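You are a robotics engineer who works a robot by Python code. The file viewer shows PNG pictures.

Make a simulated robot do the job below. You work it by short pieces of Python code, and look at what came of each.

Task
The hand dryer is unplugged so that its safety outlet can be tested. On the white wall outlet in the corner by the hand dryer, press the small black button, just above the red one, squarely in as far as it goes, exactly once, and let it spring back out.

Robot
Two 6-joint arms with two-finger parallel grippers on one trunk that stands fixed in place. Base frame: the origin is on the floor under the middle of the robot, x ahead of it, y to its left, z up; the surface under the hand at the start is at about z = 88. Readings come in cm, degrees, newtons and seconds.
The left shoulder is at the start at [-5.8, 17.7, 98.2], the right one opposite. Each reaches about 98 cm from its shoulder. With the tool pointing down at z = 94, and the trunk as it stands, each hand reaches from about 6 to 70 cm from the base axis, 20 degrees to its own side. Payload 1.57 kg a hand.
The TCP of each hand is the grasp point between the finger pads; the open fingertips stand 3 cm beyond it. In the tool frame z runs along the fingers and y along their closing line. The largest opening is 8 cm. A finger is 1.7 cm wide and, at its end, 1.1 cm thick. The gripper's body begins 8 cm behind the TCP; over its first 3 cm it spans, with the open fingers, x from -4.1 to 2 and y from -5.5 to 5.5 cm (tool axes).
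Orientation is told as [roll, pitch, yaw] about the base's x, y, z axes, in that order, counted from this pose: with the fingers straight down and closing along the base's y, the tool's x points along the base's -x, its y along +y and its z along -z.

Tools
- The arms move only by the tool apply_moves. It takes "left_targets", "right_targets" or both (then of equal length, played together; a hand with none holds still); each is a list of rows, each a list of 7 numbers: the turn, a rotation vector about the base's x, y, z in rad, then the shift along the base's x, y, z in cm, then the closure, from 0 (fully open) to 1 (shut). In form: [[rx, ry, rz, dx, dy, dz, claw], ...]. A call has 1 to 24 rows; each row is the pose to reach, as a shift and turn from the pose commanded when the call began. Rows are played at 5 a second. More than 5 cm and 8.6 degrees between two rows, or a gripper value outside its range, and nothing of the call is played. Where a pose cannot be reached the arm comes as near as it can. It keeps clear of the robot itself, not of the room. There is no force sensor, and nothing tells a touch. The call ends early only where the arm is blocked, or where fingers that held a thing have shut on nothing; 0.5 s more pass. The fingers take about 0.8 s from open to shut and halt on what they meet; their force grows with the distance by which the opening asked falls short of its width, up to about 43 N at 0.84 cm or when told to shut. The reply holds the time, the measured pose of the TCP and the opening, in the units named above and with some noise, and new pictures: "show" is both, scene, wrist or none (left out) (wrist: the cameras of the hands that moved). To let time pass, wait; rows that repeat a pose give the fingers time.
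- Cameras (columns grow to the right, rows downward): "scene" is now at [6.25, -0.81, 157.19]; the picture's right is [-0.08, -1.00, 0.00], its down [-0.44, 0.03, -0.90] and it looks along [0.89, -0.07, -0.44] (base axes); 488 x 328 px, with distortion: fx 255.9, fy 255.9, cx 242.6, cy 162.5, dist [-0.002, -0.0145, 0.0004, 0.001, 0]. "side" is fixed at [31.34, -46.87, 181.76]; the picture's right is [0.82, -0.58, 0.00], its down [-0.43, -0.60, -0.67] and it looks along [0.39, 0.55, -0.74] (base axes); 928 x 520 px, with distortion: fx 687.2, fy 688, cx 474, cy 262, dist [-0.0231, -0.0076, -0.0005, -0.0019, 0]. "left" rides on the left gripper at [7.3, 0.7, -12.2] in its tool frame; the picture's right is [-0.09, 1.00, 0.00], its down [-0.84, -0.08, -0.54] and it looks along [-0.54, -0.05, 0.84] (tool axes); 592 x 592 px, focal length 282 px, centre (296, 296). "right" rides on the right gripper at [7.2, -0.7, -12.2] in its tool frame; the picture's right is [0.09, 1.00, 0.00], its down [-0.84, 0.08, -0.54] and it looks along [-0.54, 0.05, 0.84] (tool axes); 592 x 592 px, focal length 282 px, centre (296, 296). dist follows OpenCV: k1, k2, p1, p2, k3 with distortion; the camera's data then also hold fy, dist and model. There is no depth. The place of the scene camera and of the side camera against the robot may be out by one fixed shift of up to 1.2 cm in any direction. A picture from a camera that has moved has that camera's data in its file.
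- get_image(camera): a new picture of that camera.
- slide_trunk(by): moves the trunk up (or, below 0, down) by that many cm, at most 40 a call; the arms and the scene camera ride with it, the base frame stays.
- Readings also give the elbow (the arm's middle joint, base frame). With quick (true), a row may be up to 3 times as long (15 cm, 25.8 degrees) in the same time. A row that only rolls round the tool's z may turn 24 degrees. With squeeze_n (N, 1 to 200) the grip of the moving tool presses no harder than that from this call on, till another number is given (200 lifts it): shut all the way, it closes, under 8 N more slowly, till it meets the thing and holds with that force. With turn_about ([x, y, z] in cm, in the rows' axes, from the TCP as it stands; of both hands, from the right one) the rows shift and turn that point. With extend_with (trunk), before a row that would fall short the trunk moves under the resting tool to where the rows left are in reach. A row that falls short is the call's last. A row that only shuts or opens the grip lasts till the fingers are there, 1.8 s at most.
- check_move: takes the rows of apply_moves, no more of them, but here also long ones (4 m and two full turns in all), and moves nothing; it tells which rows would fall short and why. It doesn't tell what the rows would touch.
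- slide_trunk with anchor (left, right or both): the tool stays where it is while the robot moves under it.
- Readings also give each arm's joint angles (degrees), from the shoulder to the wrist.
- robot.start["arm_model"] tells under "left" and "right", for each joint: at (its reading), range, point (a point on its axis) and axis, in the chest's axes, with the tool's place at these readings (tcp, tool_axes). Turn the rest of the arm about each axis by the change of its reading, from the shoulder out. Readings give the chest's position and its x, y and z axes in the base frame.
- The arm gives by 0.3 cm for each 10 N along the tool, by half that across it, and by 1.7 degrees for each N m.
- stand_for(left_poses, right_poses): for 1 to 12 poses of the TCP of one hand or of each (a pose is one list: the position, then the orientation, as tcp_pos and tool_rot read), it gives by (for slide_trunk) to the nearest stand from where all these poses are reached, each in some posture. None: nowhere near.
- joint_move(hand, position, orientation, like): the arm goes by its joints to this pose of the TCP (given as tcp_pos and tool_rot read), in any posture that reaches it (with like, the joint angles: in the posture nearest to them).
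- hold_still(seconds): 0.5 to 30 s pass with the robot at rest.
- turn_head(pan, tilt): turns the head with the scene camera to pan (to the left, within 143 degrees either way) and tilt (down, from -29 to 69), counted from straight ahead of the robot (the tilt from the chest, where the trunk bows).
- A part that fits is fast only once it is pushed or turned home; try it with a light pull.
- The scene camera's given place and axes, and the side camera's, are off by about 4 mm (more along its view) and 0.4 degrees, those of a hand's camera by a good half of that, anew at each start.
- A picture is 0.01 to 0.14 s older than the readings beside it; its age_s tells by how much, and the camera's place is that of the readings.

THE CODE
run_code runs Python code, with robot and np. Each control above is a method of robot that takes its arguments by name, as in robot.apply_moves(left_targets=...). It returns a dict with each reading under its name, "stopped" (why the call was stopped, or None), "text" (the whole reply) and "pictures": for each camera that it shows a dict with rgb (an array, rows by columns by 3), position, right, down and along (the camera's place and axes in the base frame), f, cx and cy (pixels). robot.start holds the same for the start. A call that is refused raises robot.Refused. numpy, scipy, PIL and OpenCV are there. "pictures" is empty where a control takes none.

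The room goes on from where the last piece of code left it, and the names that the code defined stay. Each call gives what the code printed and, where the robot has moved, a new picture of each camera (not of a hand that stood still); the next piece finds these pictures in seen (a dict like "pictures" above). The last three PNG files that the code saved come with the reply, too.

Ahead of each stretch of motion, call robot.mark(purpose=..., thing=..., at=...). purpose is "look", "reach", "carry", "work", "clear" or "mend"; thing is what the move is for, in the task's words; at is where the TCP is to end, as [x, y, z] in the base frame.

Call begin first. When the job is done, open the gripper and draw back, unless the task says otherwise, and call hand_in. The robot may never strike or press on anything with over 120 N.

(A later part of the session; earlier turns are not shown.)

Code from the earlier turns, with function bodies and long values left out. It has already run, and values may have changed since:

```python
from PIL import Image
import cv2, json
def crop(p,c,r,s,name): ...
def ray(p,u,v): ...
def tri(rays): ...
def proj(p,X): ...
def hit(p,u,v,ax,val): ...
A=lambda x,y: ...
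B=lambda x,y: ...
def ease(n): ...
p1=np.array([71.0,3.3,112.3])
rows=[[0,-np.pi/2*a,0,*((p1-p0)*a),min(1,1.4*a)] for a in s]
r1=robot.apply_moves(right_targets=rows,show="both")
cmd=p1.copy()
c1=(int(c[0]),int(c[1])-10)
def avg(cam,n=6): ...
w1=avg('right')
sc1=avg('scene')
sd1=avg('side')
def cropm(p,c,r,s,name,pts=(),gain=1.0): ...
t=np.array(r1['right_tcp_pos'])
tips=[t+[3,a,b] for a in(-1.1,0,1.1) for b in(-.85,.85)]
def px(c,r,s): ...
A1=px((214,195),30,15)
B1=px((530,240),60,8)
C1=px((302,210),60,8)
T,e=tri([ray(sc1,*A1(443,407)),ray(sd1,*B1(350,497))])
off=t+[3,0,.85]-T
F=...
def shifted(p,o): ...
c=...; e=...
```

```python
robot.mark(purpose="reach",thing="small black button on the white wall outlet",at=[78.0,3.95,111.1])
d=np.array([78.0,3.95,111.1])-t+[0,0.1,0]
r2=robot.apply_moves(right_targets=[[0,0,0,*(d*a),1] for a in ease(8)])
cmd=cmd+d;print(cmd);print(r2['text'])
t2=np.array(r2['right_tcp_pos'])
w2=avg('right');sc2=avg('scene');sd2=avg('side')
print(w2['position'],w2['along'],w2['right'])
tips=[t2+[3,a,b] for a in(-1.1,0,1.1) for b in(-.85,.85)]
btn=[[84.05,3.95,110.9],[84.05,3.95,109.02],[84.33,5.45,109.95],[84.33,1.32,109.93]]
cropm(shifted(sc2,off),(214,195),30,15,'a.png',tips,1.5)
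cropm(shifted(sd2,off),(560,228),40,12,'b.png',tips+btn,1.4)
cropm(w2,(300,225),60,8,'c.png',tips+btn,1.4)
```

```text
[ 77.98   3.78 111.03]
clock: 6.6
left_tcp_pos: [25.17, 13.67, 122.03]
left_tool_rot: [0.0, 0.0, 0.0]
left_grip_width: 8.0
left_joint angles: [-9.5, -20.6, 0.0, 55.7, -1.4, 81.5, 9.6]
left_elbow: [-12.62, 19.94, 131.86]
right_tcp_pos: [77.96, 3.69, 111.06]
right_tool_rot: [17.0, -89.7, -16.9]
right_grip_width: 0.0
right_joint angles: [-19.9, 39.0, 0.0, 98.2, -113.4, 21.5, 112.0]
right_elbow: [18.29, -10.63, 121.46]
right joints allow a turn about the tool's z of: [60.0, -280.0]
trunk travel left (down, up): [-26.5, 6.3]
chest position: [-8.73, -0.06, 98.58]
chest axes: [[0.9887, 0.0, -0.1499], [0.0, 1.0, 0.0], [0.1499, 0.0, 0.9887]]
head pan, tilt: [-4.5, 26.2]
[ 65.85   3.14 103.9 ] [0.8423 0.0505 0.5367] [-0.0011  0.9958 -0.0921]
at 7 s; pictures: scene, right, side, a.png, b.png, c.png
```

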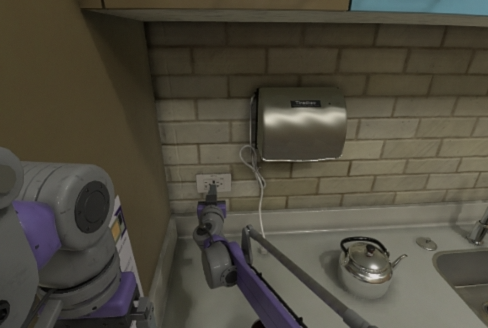

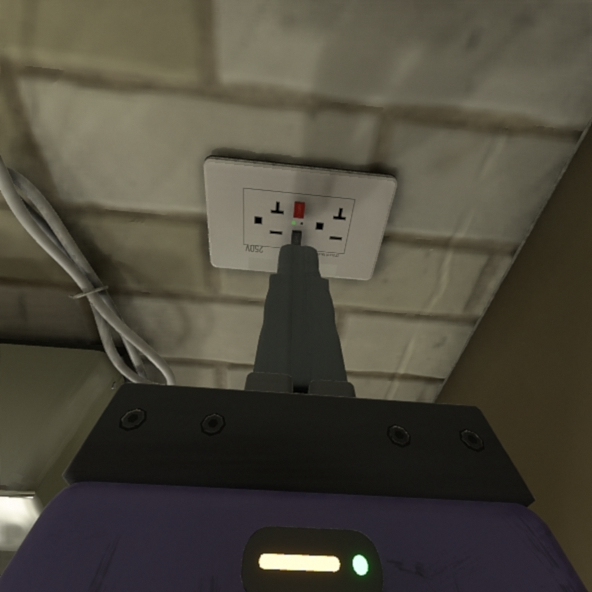

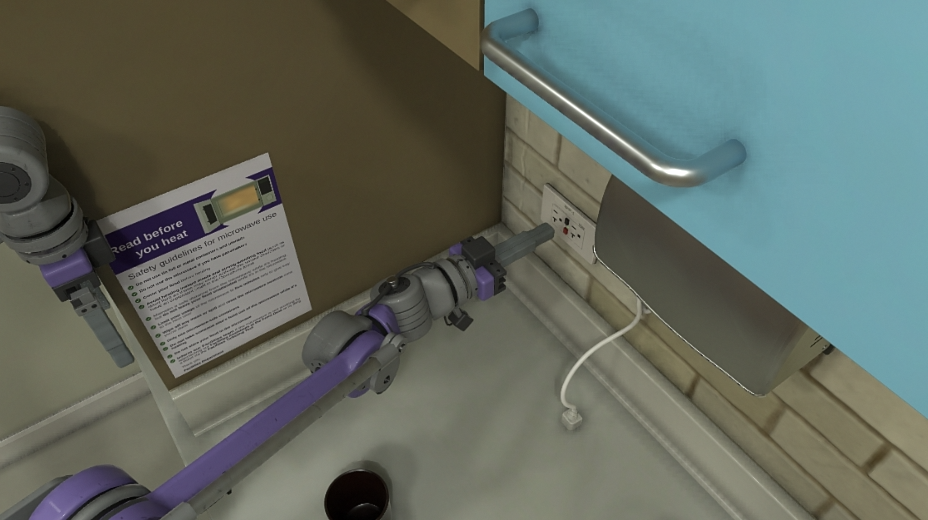

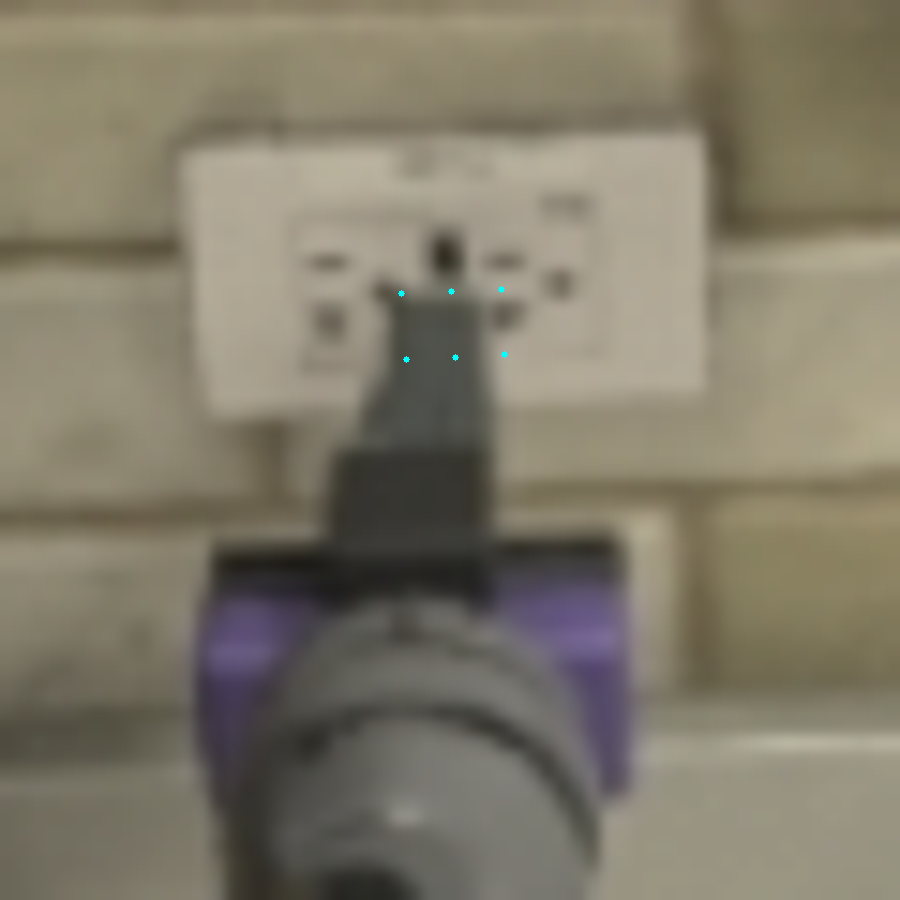

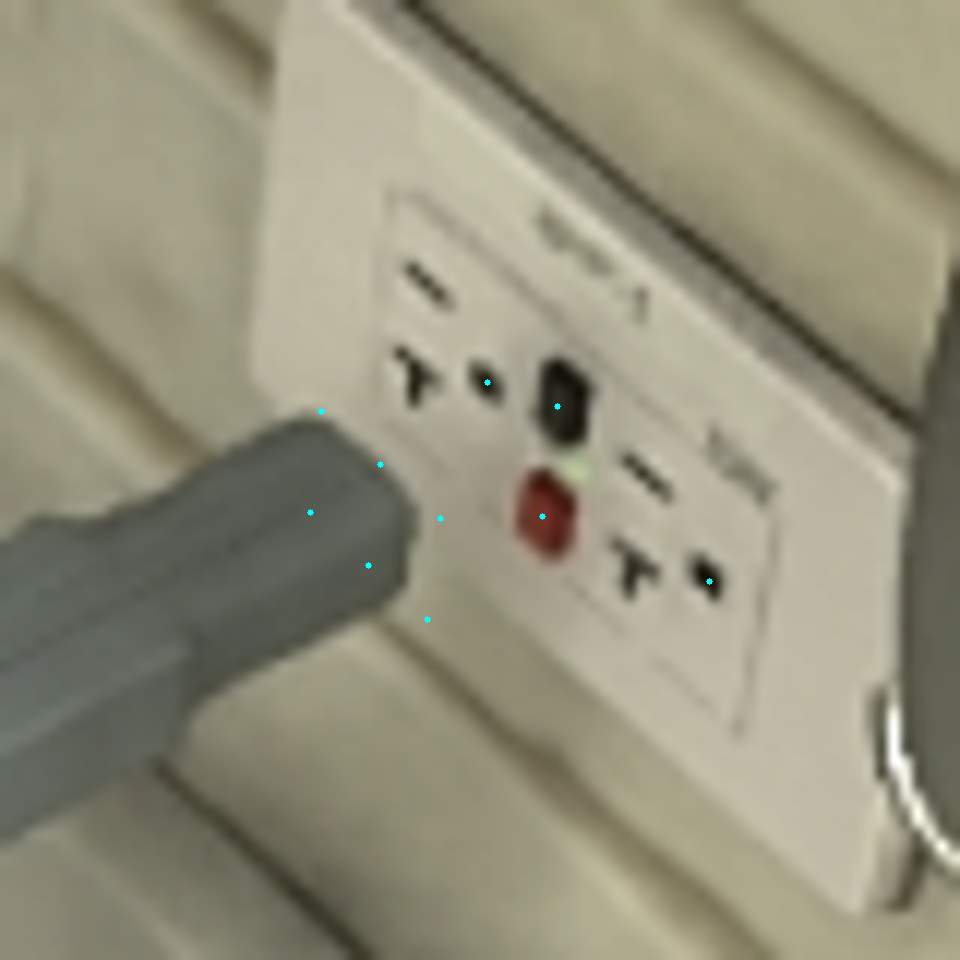

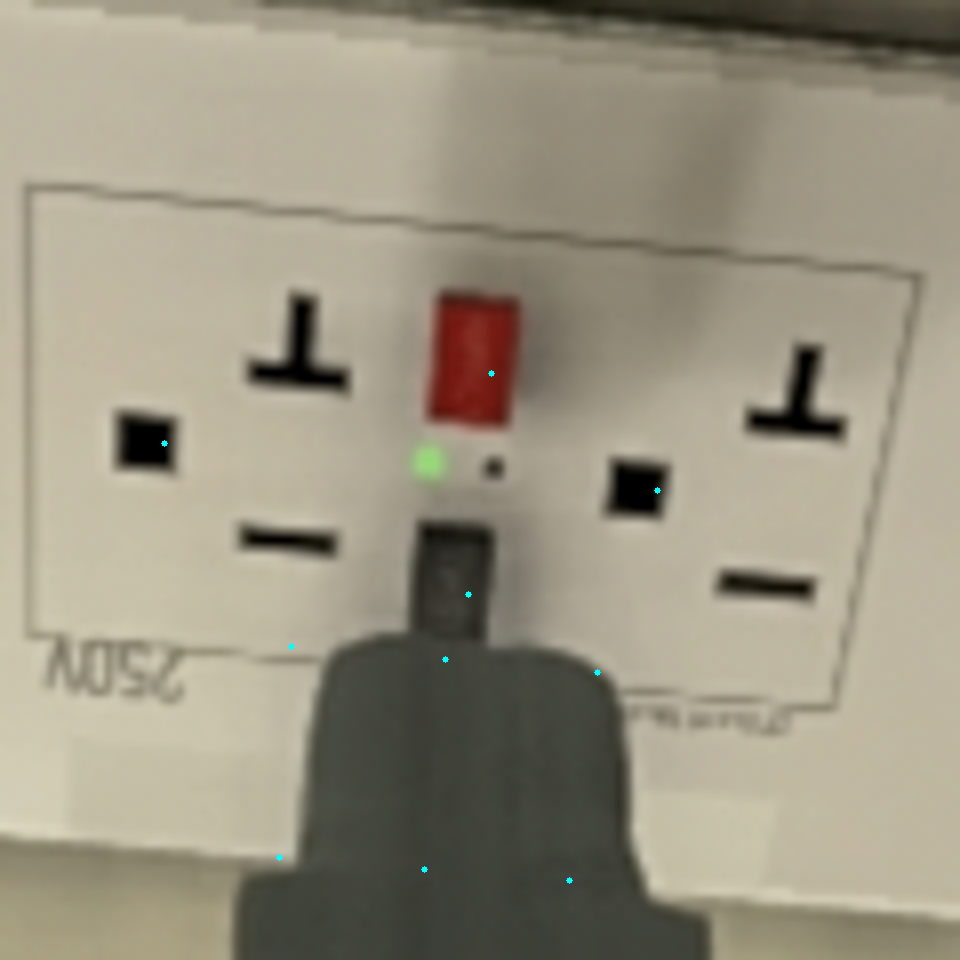

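```python
g=robot.get_image(camera='right');print(g['text'])
C2=px((300,225),60,8)
P={'gL':((637,284),(637,488)),'gR':((253,244),(146,442)),'sL':((737,366),(766,585)),'sR':((361,328),(288,541)),'c1':((170,33),(28,185)),'c2':((856,104),(921,274)),'c3':((793,467),(834,709)),'c4':((157,412),(29,636)),'redtop':((505,228),(468,425)),'blackbot':((495,314),(457,523))}
for n,(a,b) in P.items():
    X,e=tri([ray(w1,*C1(*a)),ray(w2,*C2(*b))]);print(n,X.round(2),e,hit(w1,*C1(*a),0,84.33).round(2),hit(w2,*C2(*b),0,84.33).round(2))
for x in (83.5,84,84.33,84.6,85):
    H1=np.array([hit(w1,*C1(*a),0,x) for a,b in list(P.values())[:8]]);H2=np.array([hit(w2,*C2(*b),0,x) for a,b in list(P.values())[:8]])
    print(x,np.linalg.norm(H1-H1.mean(0))/np.linalg.norm(H2-H2.mean(0)),(H2.mean(0)-H1.mean(0)).round(2))
print('red top',hit(w2,*C2(468,425),0,84.05),'black face bottom',hit(w2,*C2(456,538),0,84.05))
print('tip low edge',hit(w2,*C1(460,766),0,w2['position'][0]+15.22))
```

```text
taken
gL [ 84.46   5.38 109.98] [0.08, 0.08] [ 84.33   5.45 109.95] [ 84.33   5.28 109.94]
gR [ 83.96   1.27 109.83] [0.07, 0.07] [ 84.33   1.32 109.92] [ 84.33   1.17 109.93]
sL [ 84.56   6.61 110.76] [0.08, 0.08] [ 84.33   6.66 110.69] [ 84.33   6.5  110.69]
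sR [ 84.15   2.46 110.62] [0.07, 0.07] [ 84.33   2.53 110.67] [ 84.33   2.39 110.67]
c1 [ 83.71   0.38 107.88] [0.07, 0.07] [ 84.33   0.38 107.99] [ 84.33   0.21 107.98]
c2 [ 84.71   7.45 108.06] [0.08, 0.08] [ 84.33   7.45 107.99] [ 84.33   7.29 108.  ]
c3 [ 84.24   7.36 111.72] [0.09, 0.09] [ 84.33   7.46 111.72] [ 84.33   7.29 111.77]
c4 [ 84.19   0.29 111.7 ] [0.08, 0.08] [ 84.33   0.35 111.77] [ 84.33   0.19 111.73]
redtop [ 84.05   3.88 109.46] [0.08, 0.08] [ 84.33   3.97 109.52] [ 84.33   3.81 109.54]
blackbot [ 84.33   3.88 110.39] [0.08, 0.08] [ 84.33   3.96 110.4 ] [ 84.33   3.8  110.38]
83.5 1.0143574292357878 [ 0.   -0.15 -0.12]
84 1.0063573639589085 [ 0.   -0.16 -0.05]
84.33 1.0013144656683042 [ 0.   -0.16  0.  ]
84.6 0.9973204902221459 [ 0.   -0.16  0.04]
85 0.991610507338864 [ 0.   -0.17  0.09]
red top [ 84.05         3.80390567 109.45713062] black face bottom [ 84.05         3.79522395 110.41410202]
tip low edge [ 81.07         3.90569722 110.13464847]
at 7 s; pictures: none, as the robot has not moved
```

```python
robot.mark(purpose="work",thing="small black button on the white wall outlet",at=[81.35,3.8,111.05])
r3=robot.apply_moves(right_targets=[[0,0,0,x,0,0,1] for x in (0.4,1.1,1.8,2.35,2.75,3.05,3.3,3.5,3.68,3.82)])
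cmd=cmd+[3.82,0,0];print(cmd);print(r3['text'],r3['stopped'])
t3=np.array(r3['right_tcp_pos'])
w3=avg('right',2);sd3=avg('side',2)
print(w3['position'],w3['along'],w3['right'])
cropm(shifted(sd3,off),(560,228),40,12,'b.png',[],1.4)
cropm(w3,(300,235),60,8,'c.png',btn,1.6)
```

```text
[ 81.8    3.78 111.03]
clock: 8.8
left_tcp_pos: [24.97, 13.74, 122.08]
left_tool_rot: [0.0, -0.1, 0.0]
left_grip_width: 8.0
left_joint angles: [-9.5, -20.6, 0.0, 55.7, -1.4, 81.5, 9.6]
left_elbow: [-12.76, 19.45, 131.82]
right_tcp_pos: [81.2, 3.93, 111.12]
right_tool_rot: [24.1, -89.8, -24.1]
right_grip_width: 0.0
right_joint angles: [-19.0, 45.5, 0.0, 92.7, -114.1, 20.7, 112.8]
right_elbow: [20.87, -9.85, 118.16]
right joints allow a turn about the tool's z of: [60.0, -280.0]
trunk travel left (down, up): [-26.5, 6.3]
chest position: [-8.93, 0.04, 98.63]
chest axes: [[0.9889, 0.0, -0.1483], [0.0, 1.0, 0.0003], [0.1483, -0.0003, 0.9889]]
head pan, tilt: [-4.5, 26.2] None
[ 69.03   3.26 103.96] [0.8425 0.0483 0.5365] [ 9.000e-04  9.958e-01 -9.110e-02]
at 9 s; pictures: scene, right, side, b.png, c.png
```

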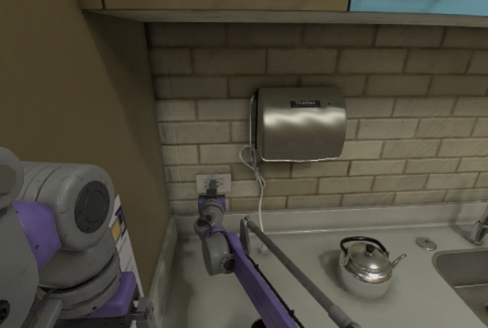

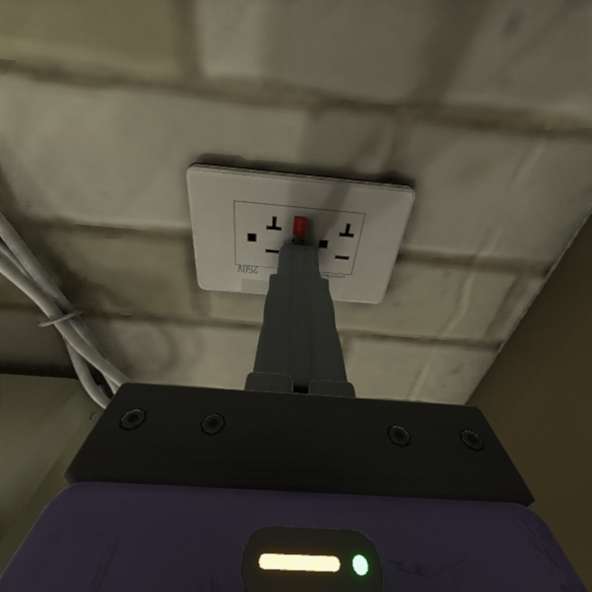

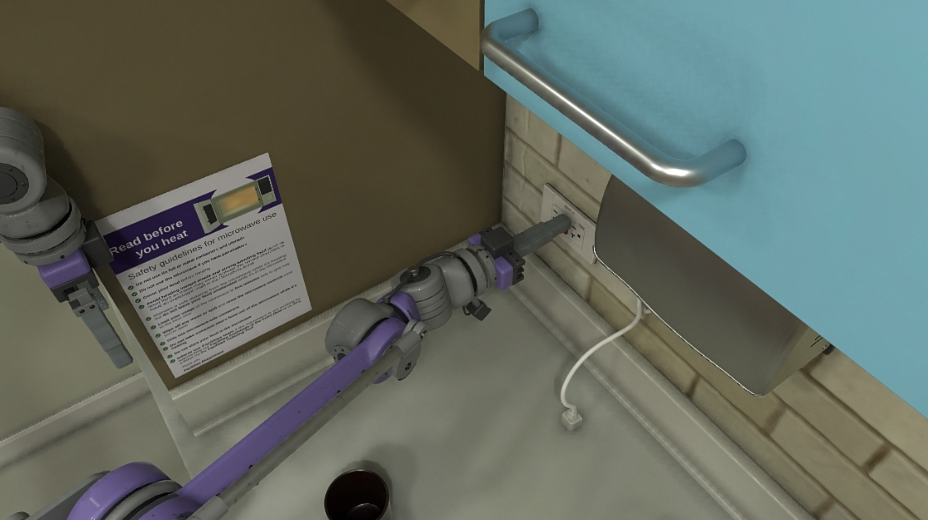

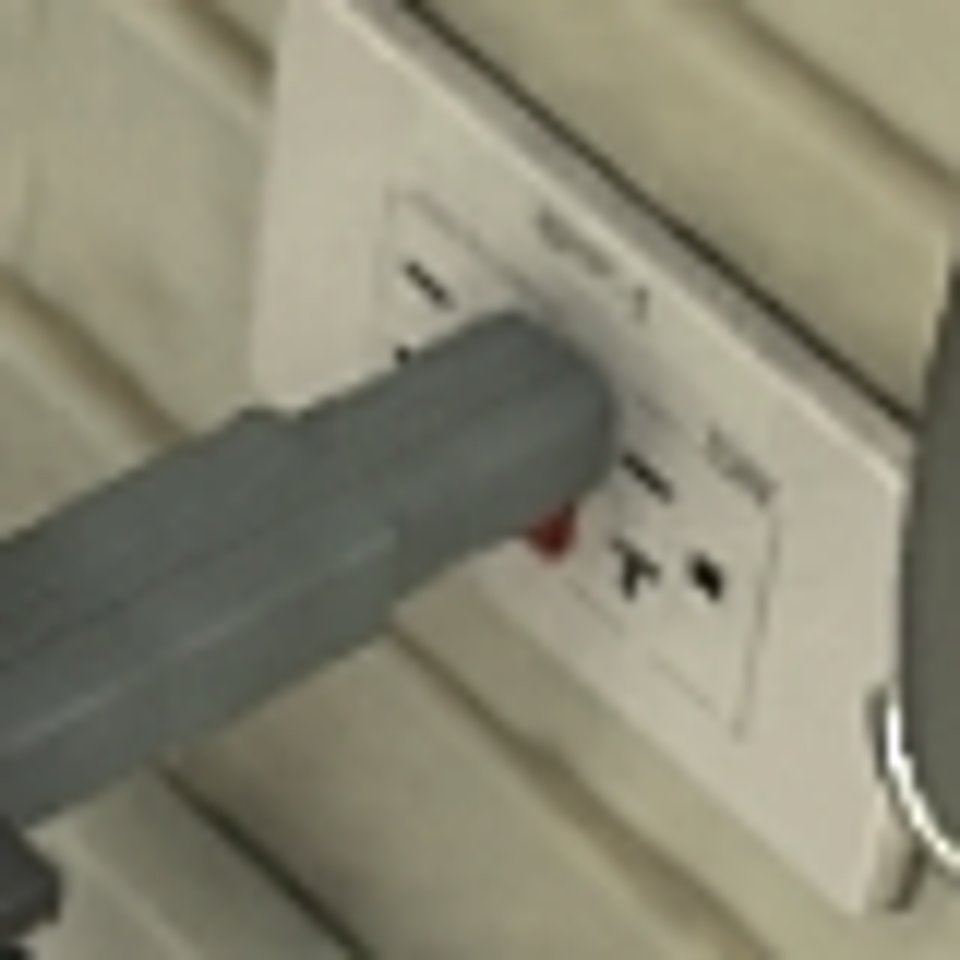

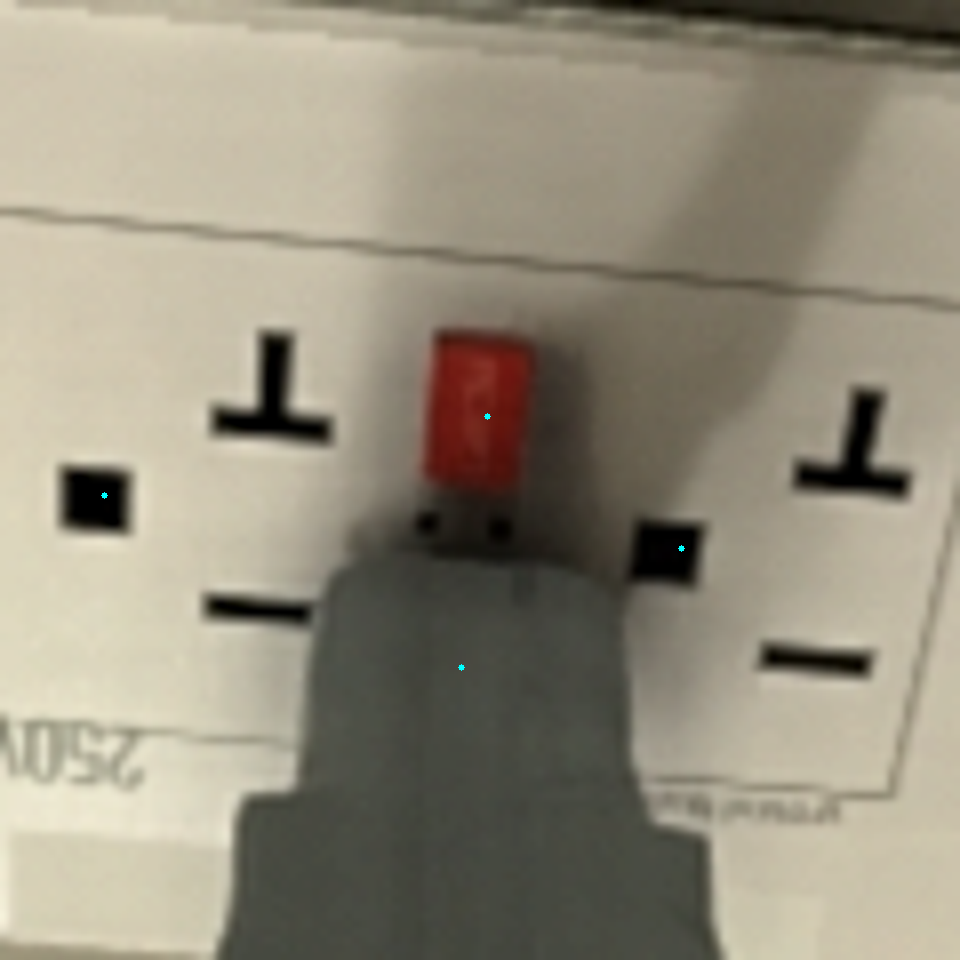

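```python
r4=robot.apply_moves(right_targets=[[0,0,0,0.2,0,0,1]])
cmd=cmd+[0.2,0,0];print(cmd,r4['right_tcp_pos'],r4['chest position'],r4['stopped'])
w4=avg('right',2);print(w4['position'])
cropm(w4,(300,235),60,8,'c.png',btn,1.6)
```

```text
[ 82.     3.78 111.03] [81.21, 3.93, 111.12] [-8.97, 0.04, 98.62] None
[ 69.03   3.27 103.98]
at 9 s; pictures: scene, right, side, c.png
```

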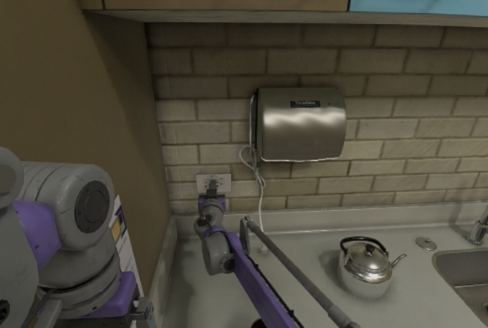

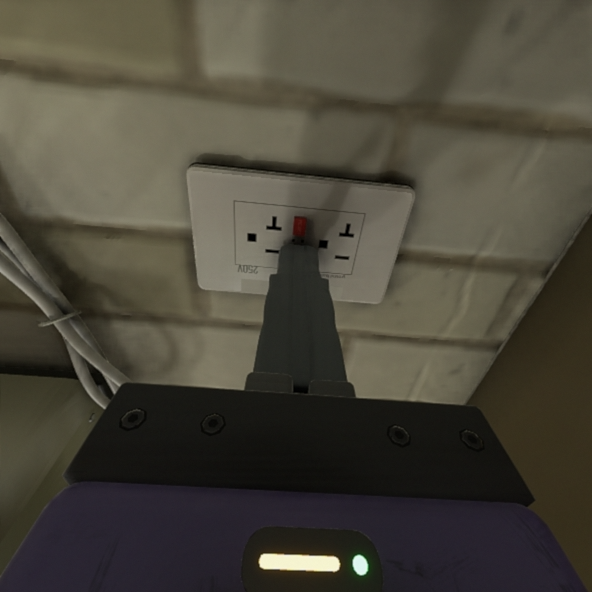

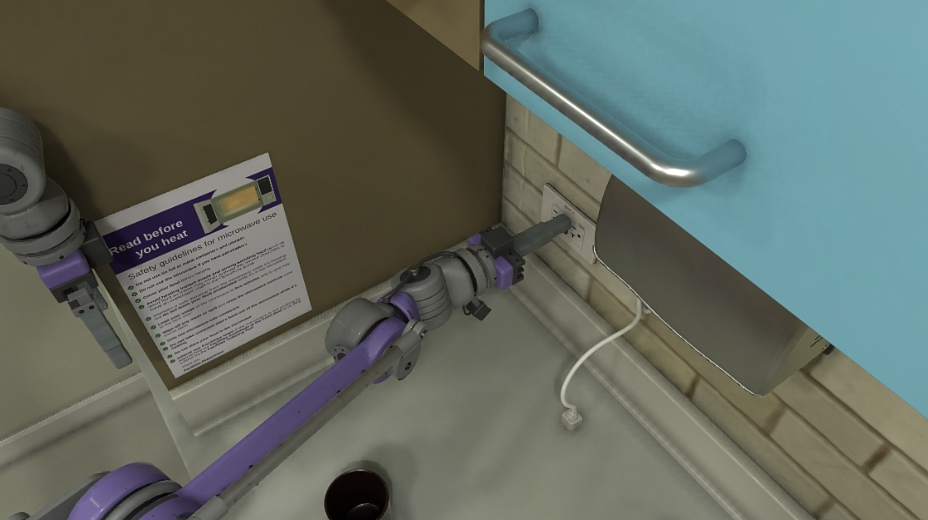

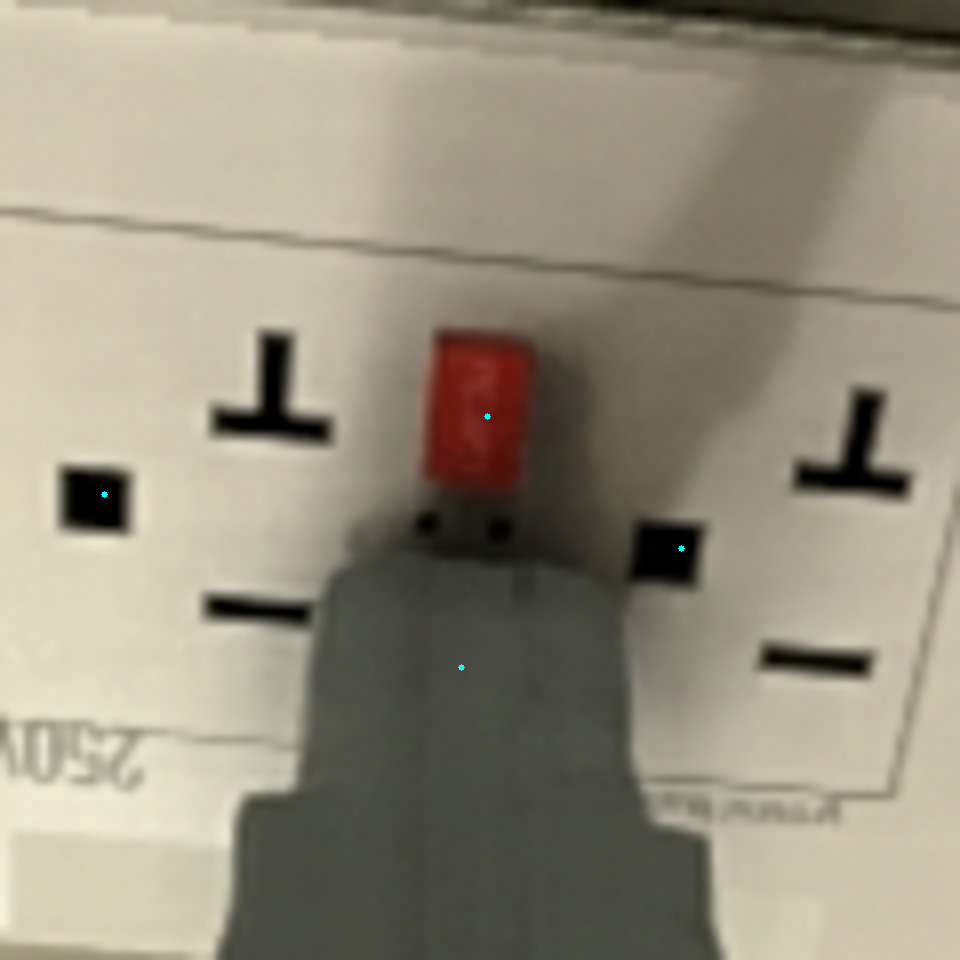

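```python
robot.mark(purpose="clear",thing="small black button on the white wall outlet",at=[68.0,3.8,111.05])
s=ease(10)
cl=[1,1,1,1,0.8,0.6,0.4,0.2,0,0]
r5=robot.apply_moves(right_targets=[[0,0,0,-14*a,0,0,c] for a,c in zip(s,cl)])
print(r5['text'],r5['stopped'])
w5=avg('right');sd5=avg('side')
cropm(sd1,(567,225),20,12,'a.png',[],1.4);cropm(sd5,(567,225),20,12,'b.png',[],1.4)
Image.fromarray(np.hstack([np.array(Image.open('a.png')),np.array(Image.open('b.png'))])).save('b.png')
c=proj(w5,btn[0]);cropm(w5,(int(c[0]),int(c[1])-10),45,10,'c.png',[],1.4)
```

```text
clock: 11.6
left_tcp_pos: [25.15, 13.71, 122.04]
left_tool_rot: [0.0, 0.0, 0.0]
left_grip_width: 8.0
left_joint angles: [-9.5, -20.6, 0.0, 55.7, -1.4, 81.5, 9.6]
left_elbow: [-12.77, 19.52, 131.53]
right_tcp_pos: [68.08, 3.84, 111.05]
right_tool_rot: [109.1, -89.8, -108.9]
right_grip_width: 7.98
right_joint angles: [-23.5, 24.0, 0.0, 110.0, -111.1, 24.7, 109.4]
right_elbow: [11.46, -12.04, 127.2]
right joints allow a turn about the tool's z of: [60.0, -280.0]
trunk travel left (down, up): [-26.5, 6.3]
chest position: [-8.81, -0.01, 98.55]
chest axes: [[0.9887, 0.0, -0.1499], [0.0, 1.0, 0.0], [0.1499, 0.0, 0.9887]]
head pan, tilt: [-4.5, 26.2] None
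at 12 s; pictures: scene, right, side, a.png, b.png, c.png
```

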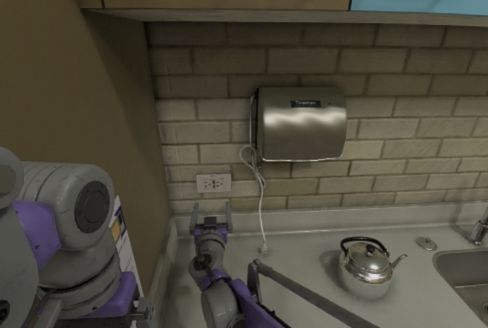

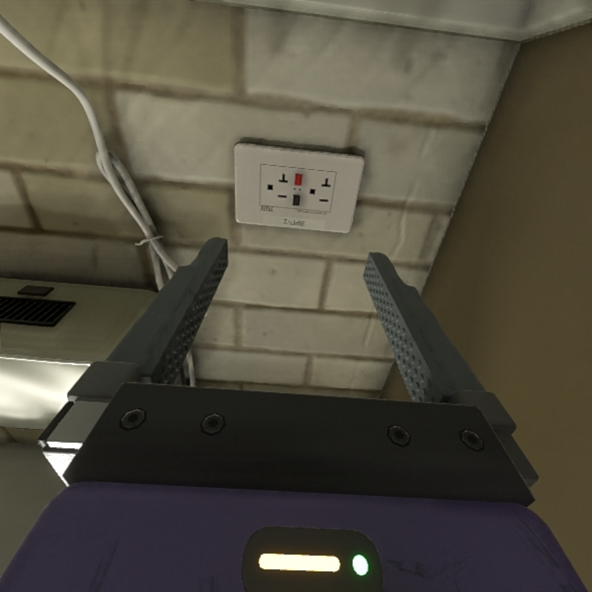

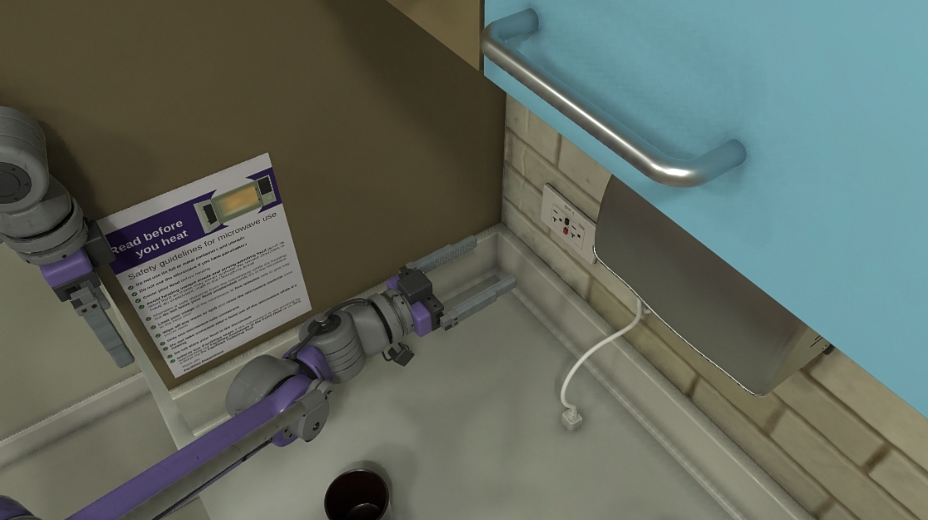

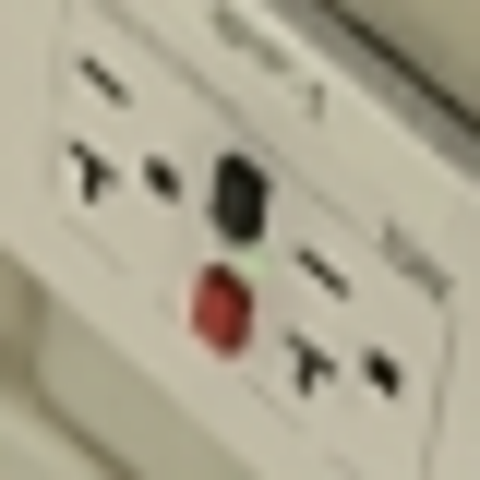

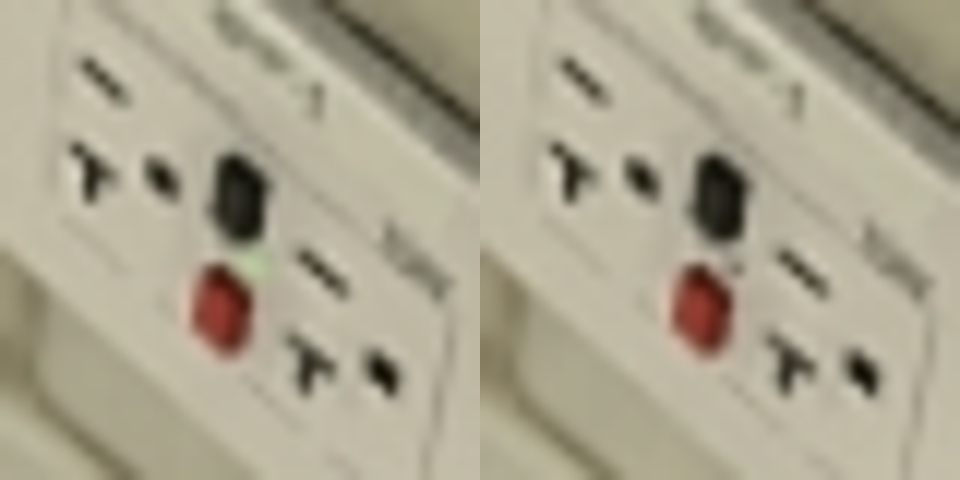

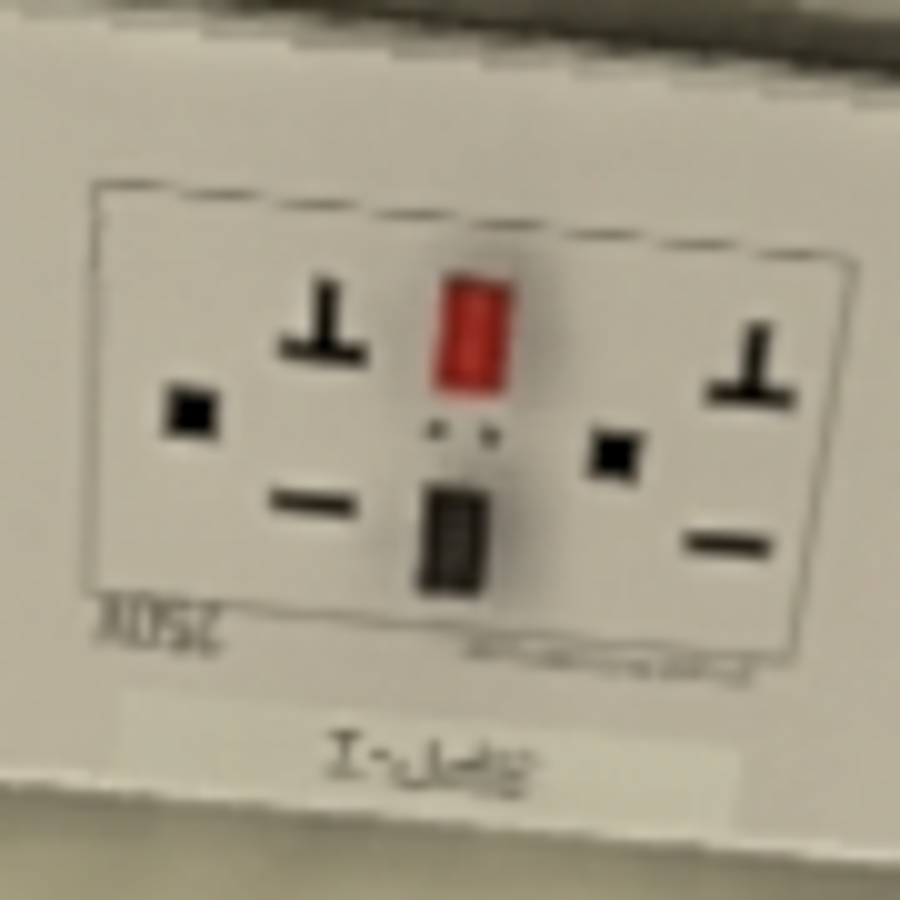

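Request:
hand_in()

```text
Handed in.
```

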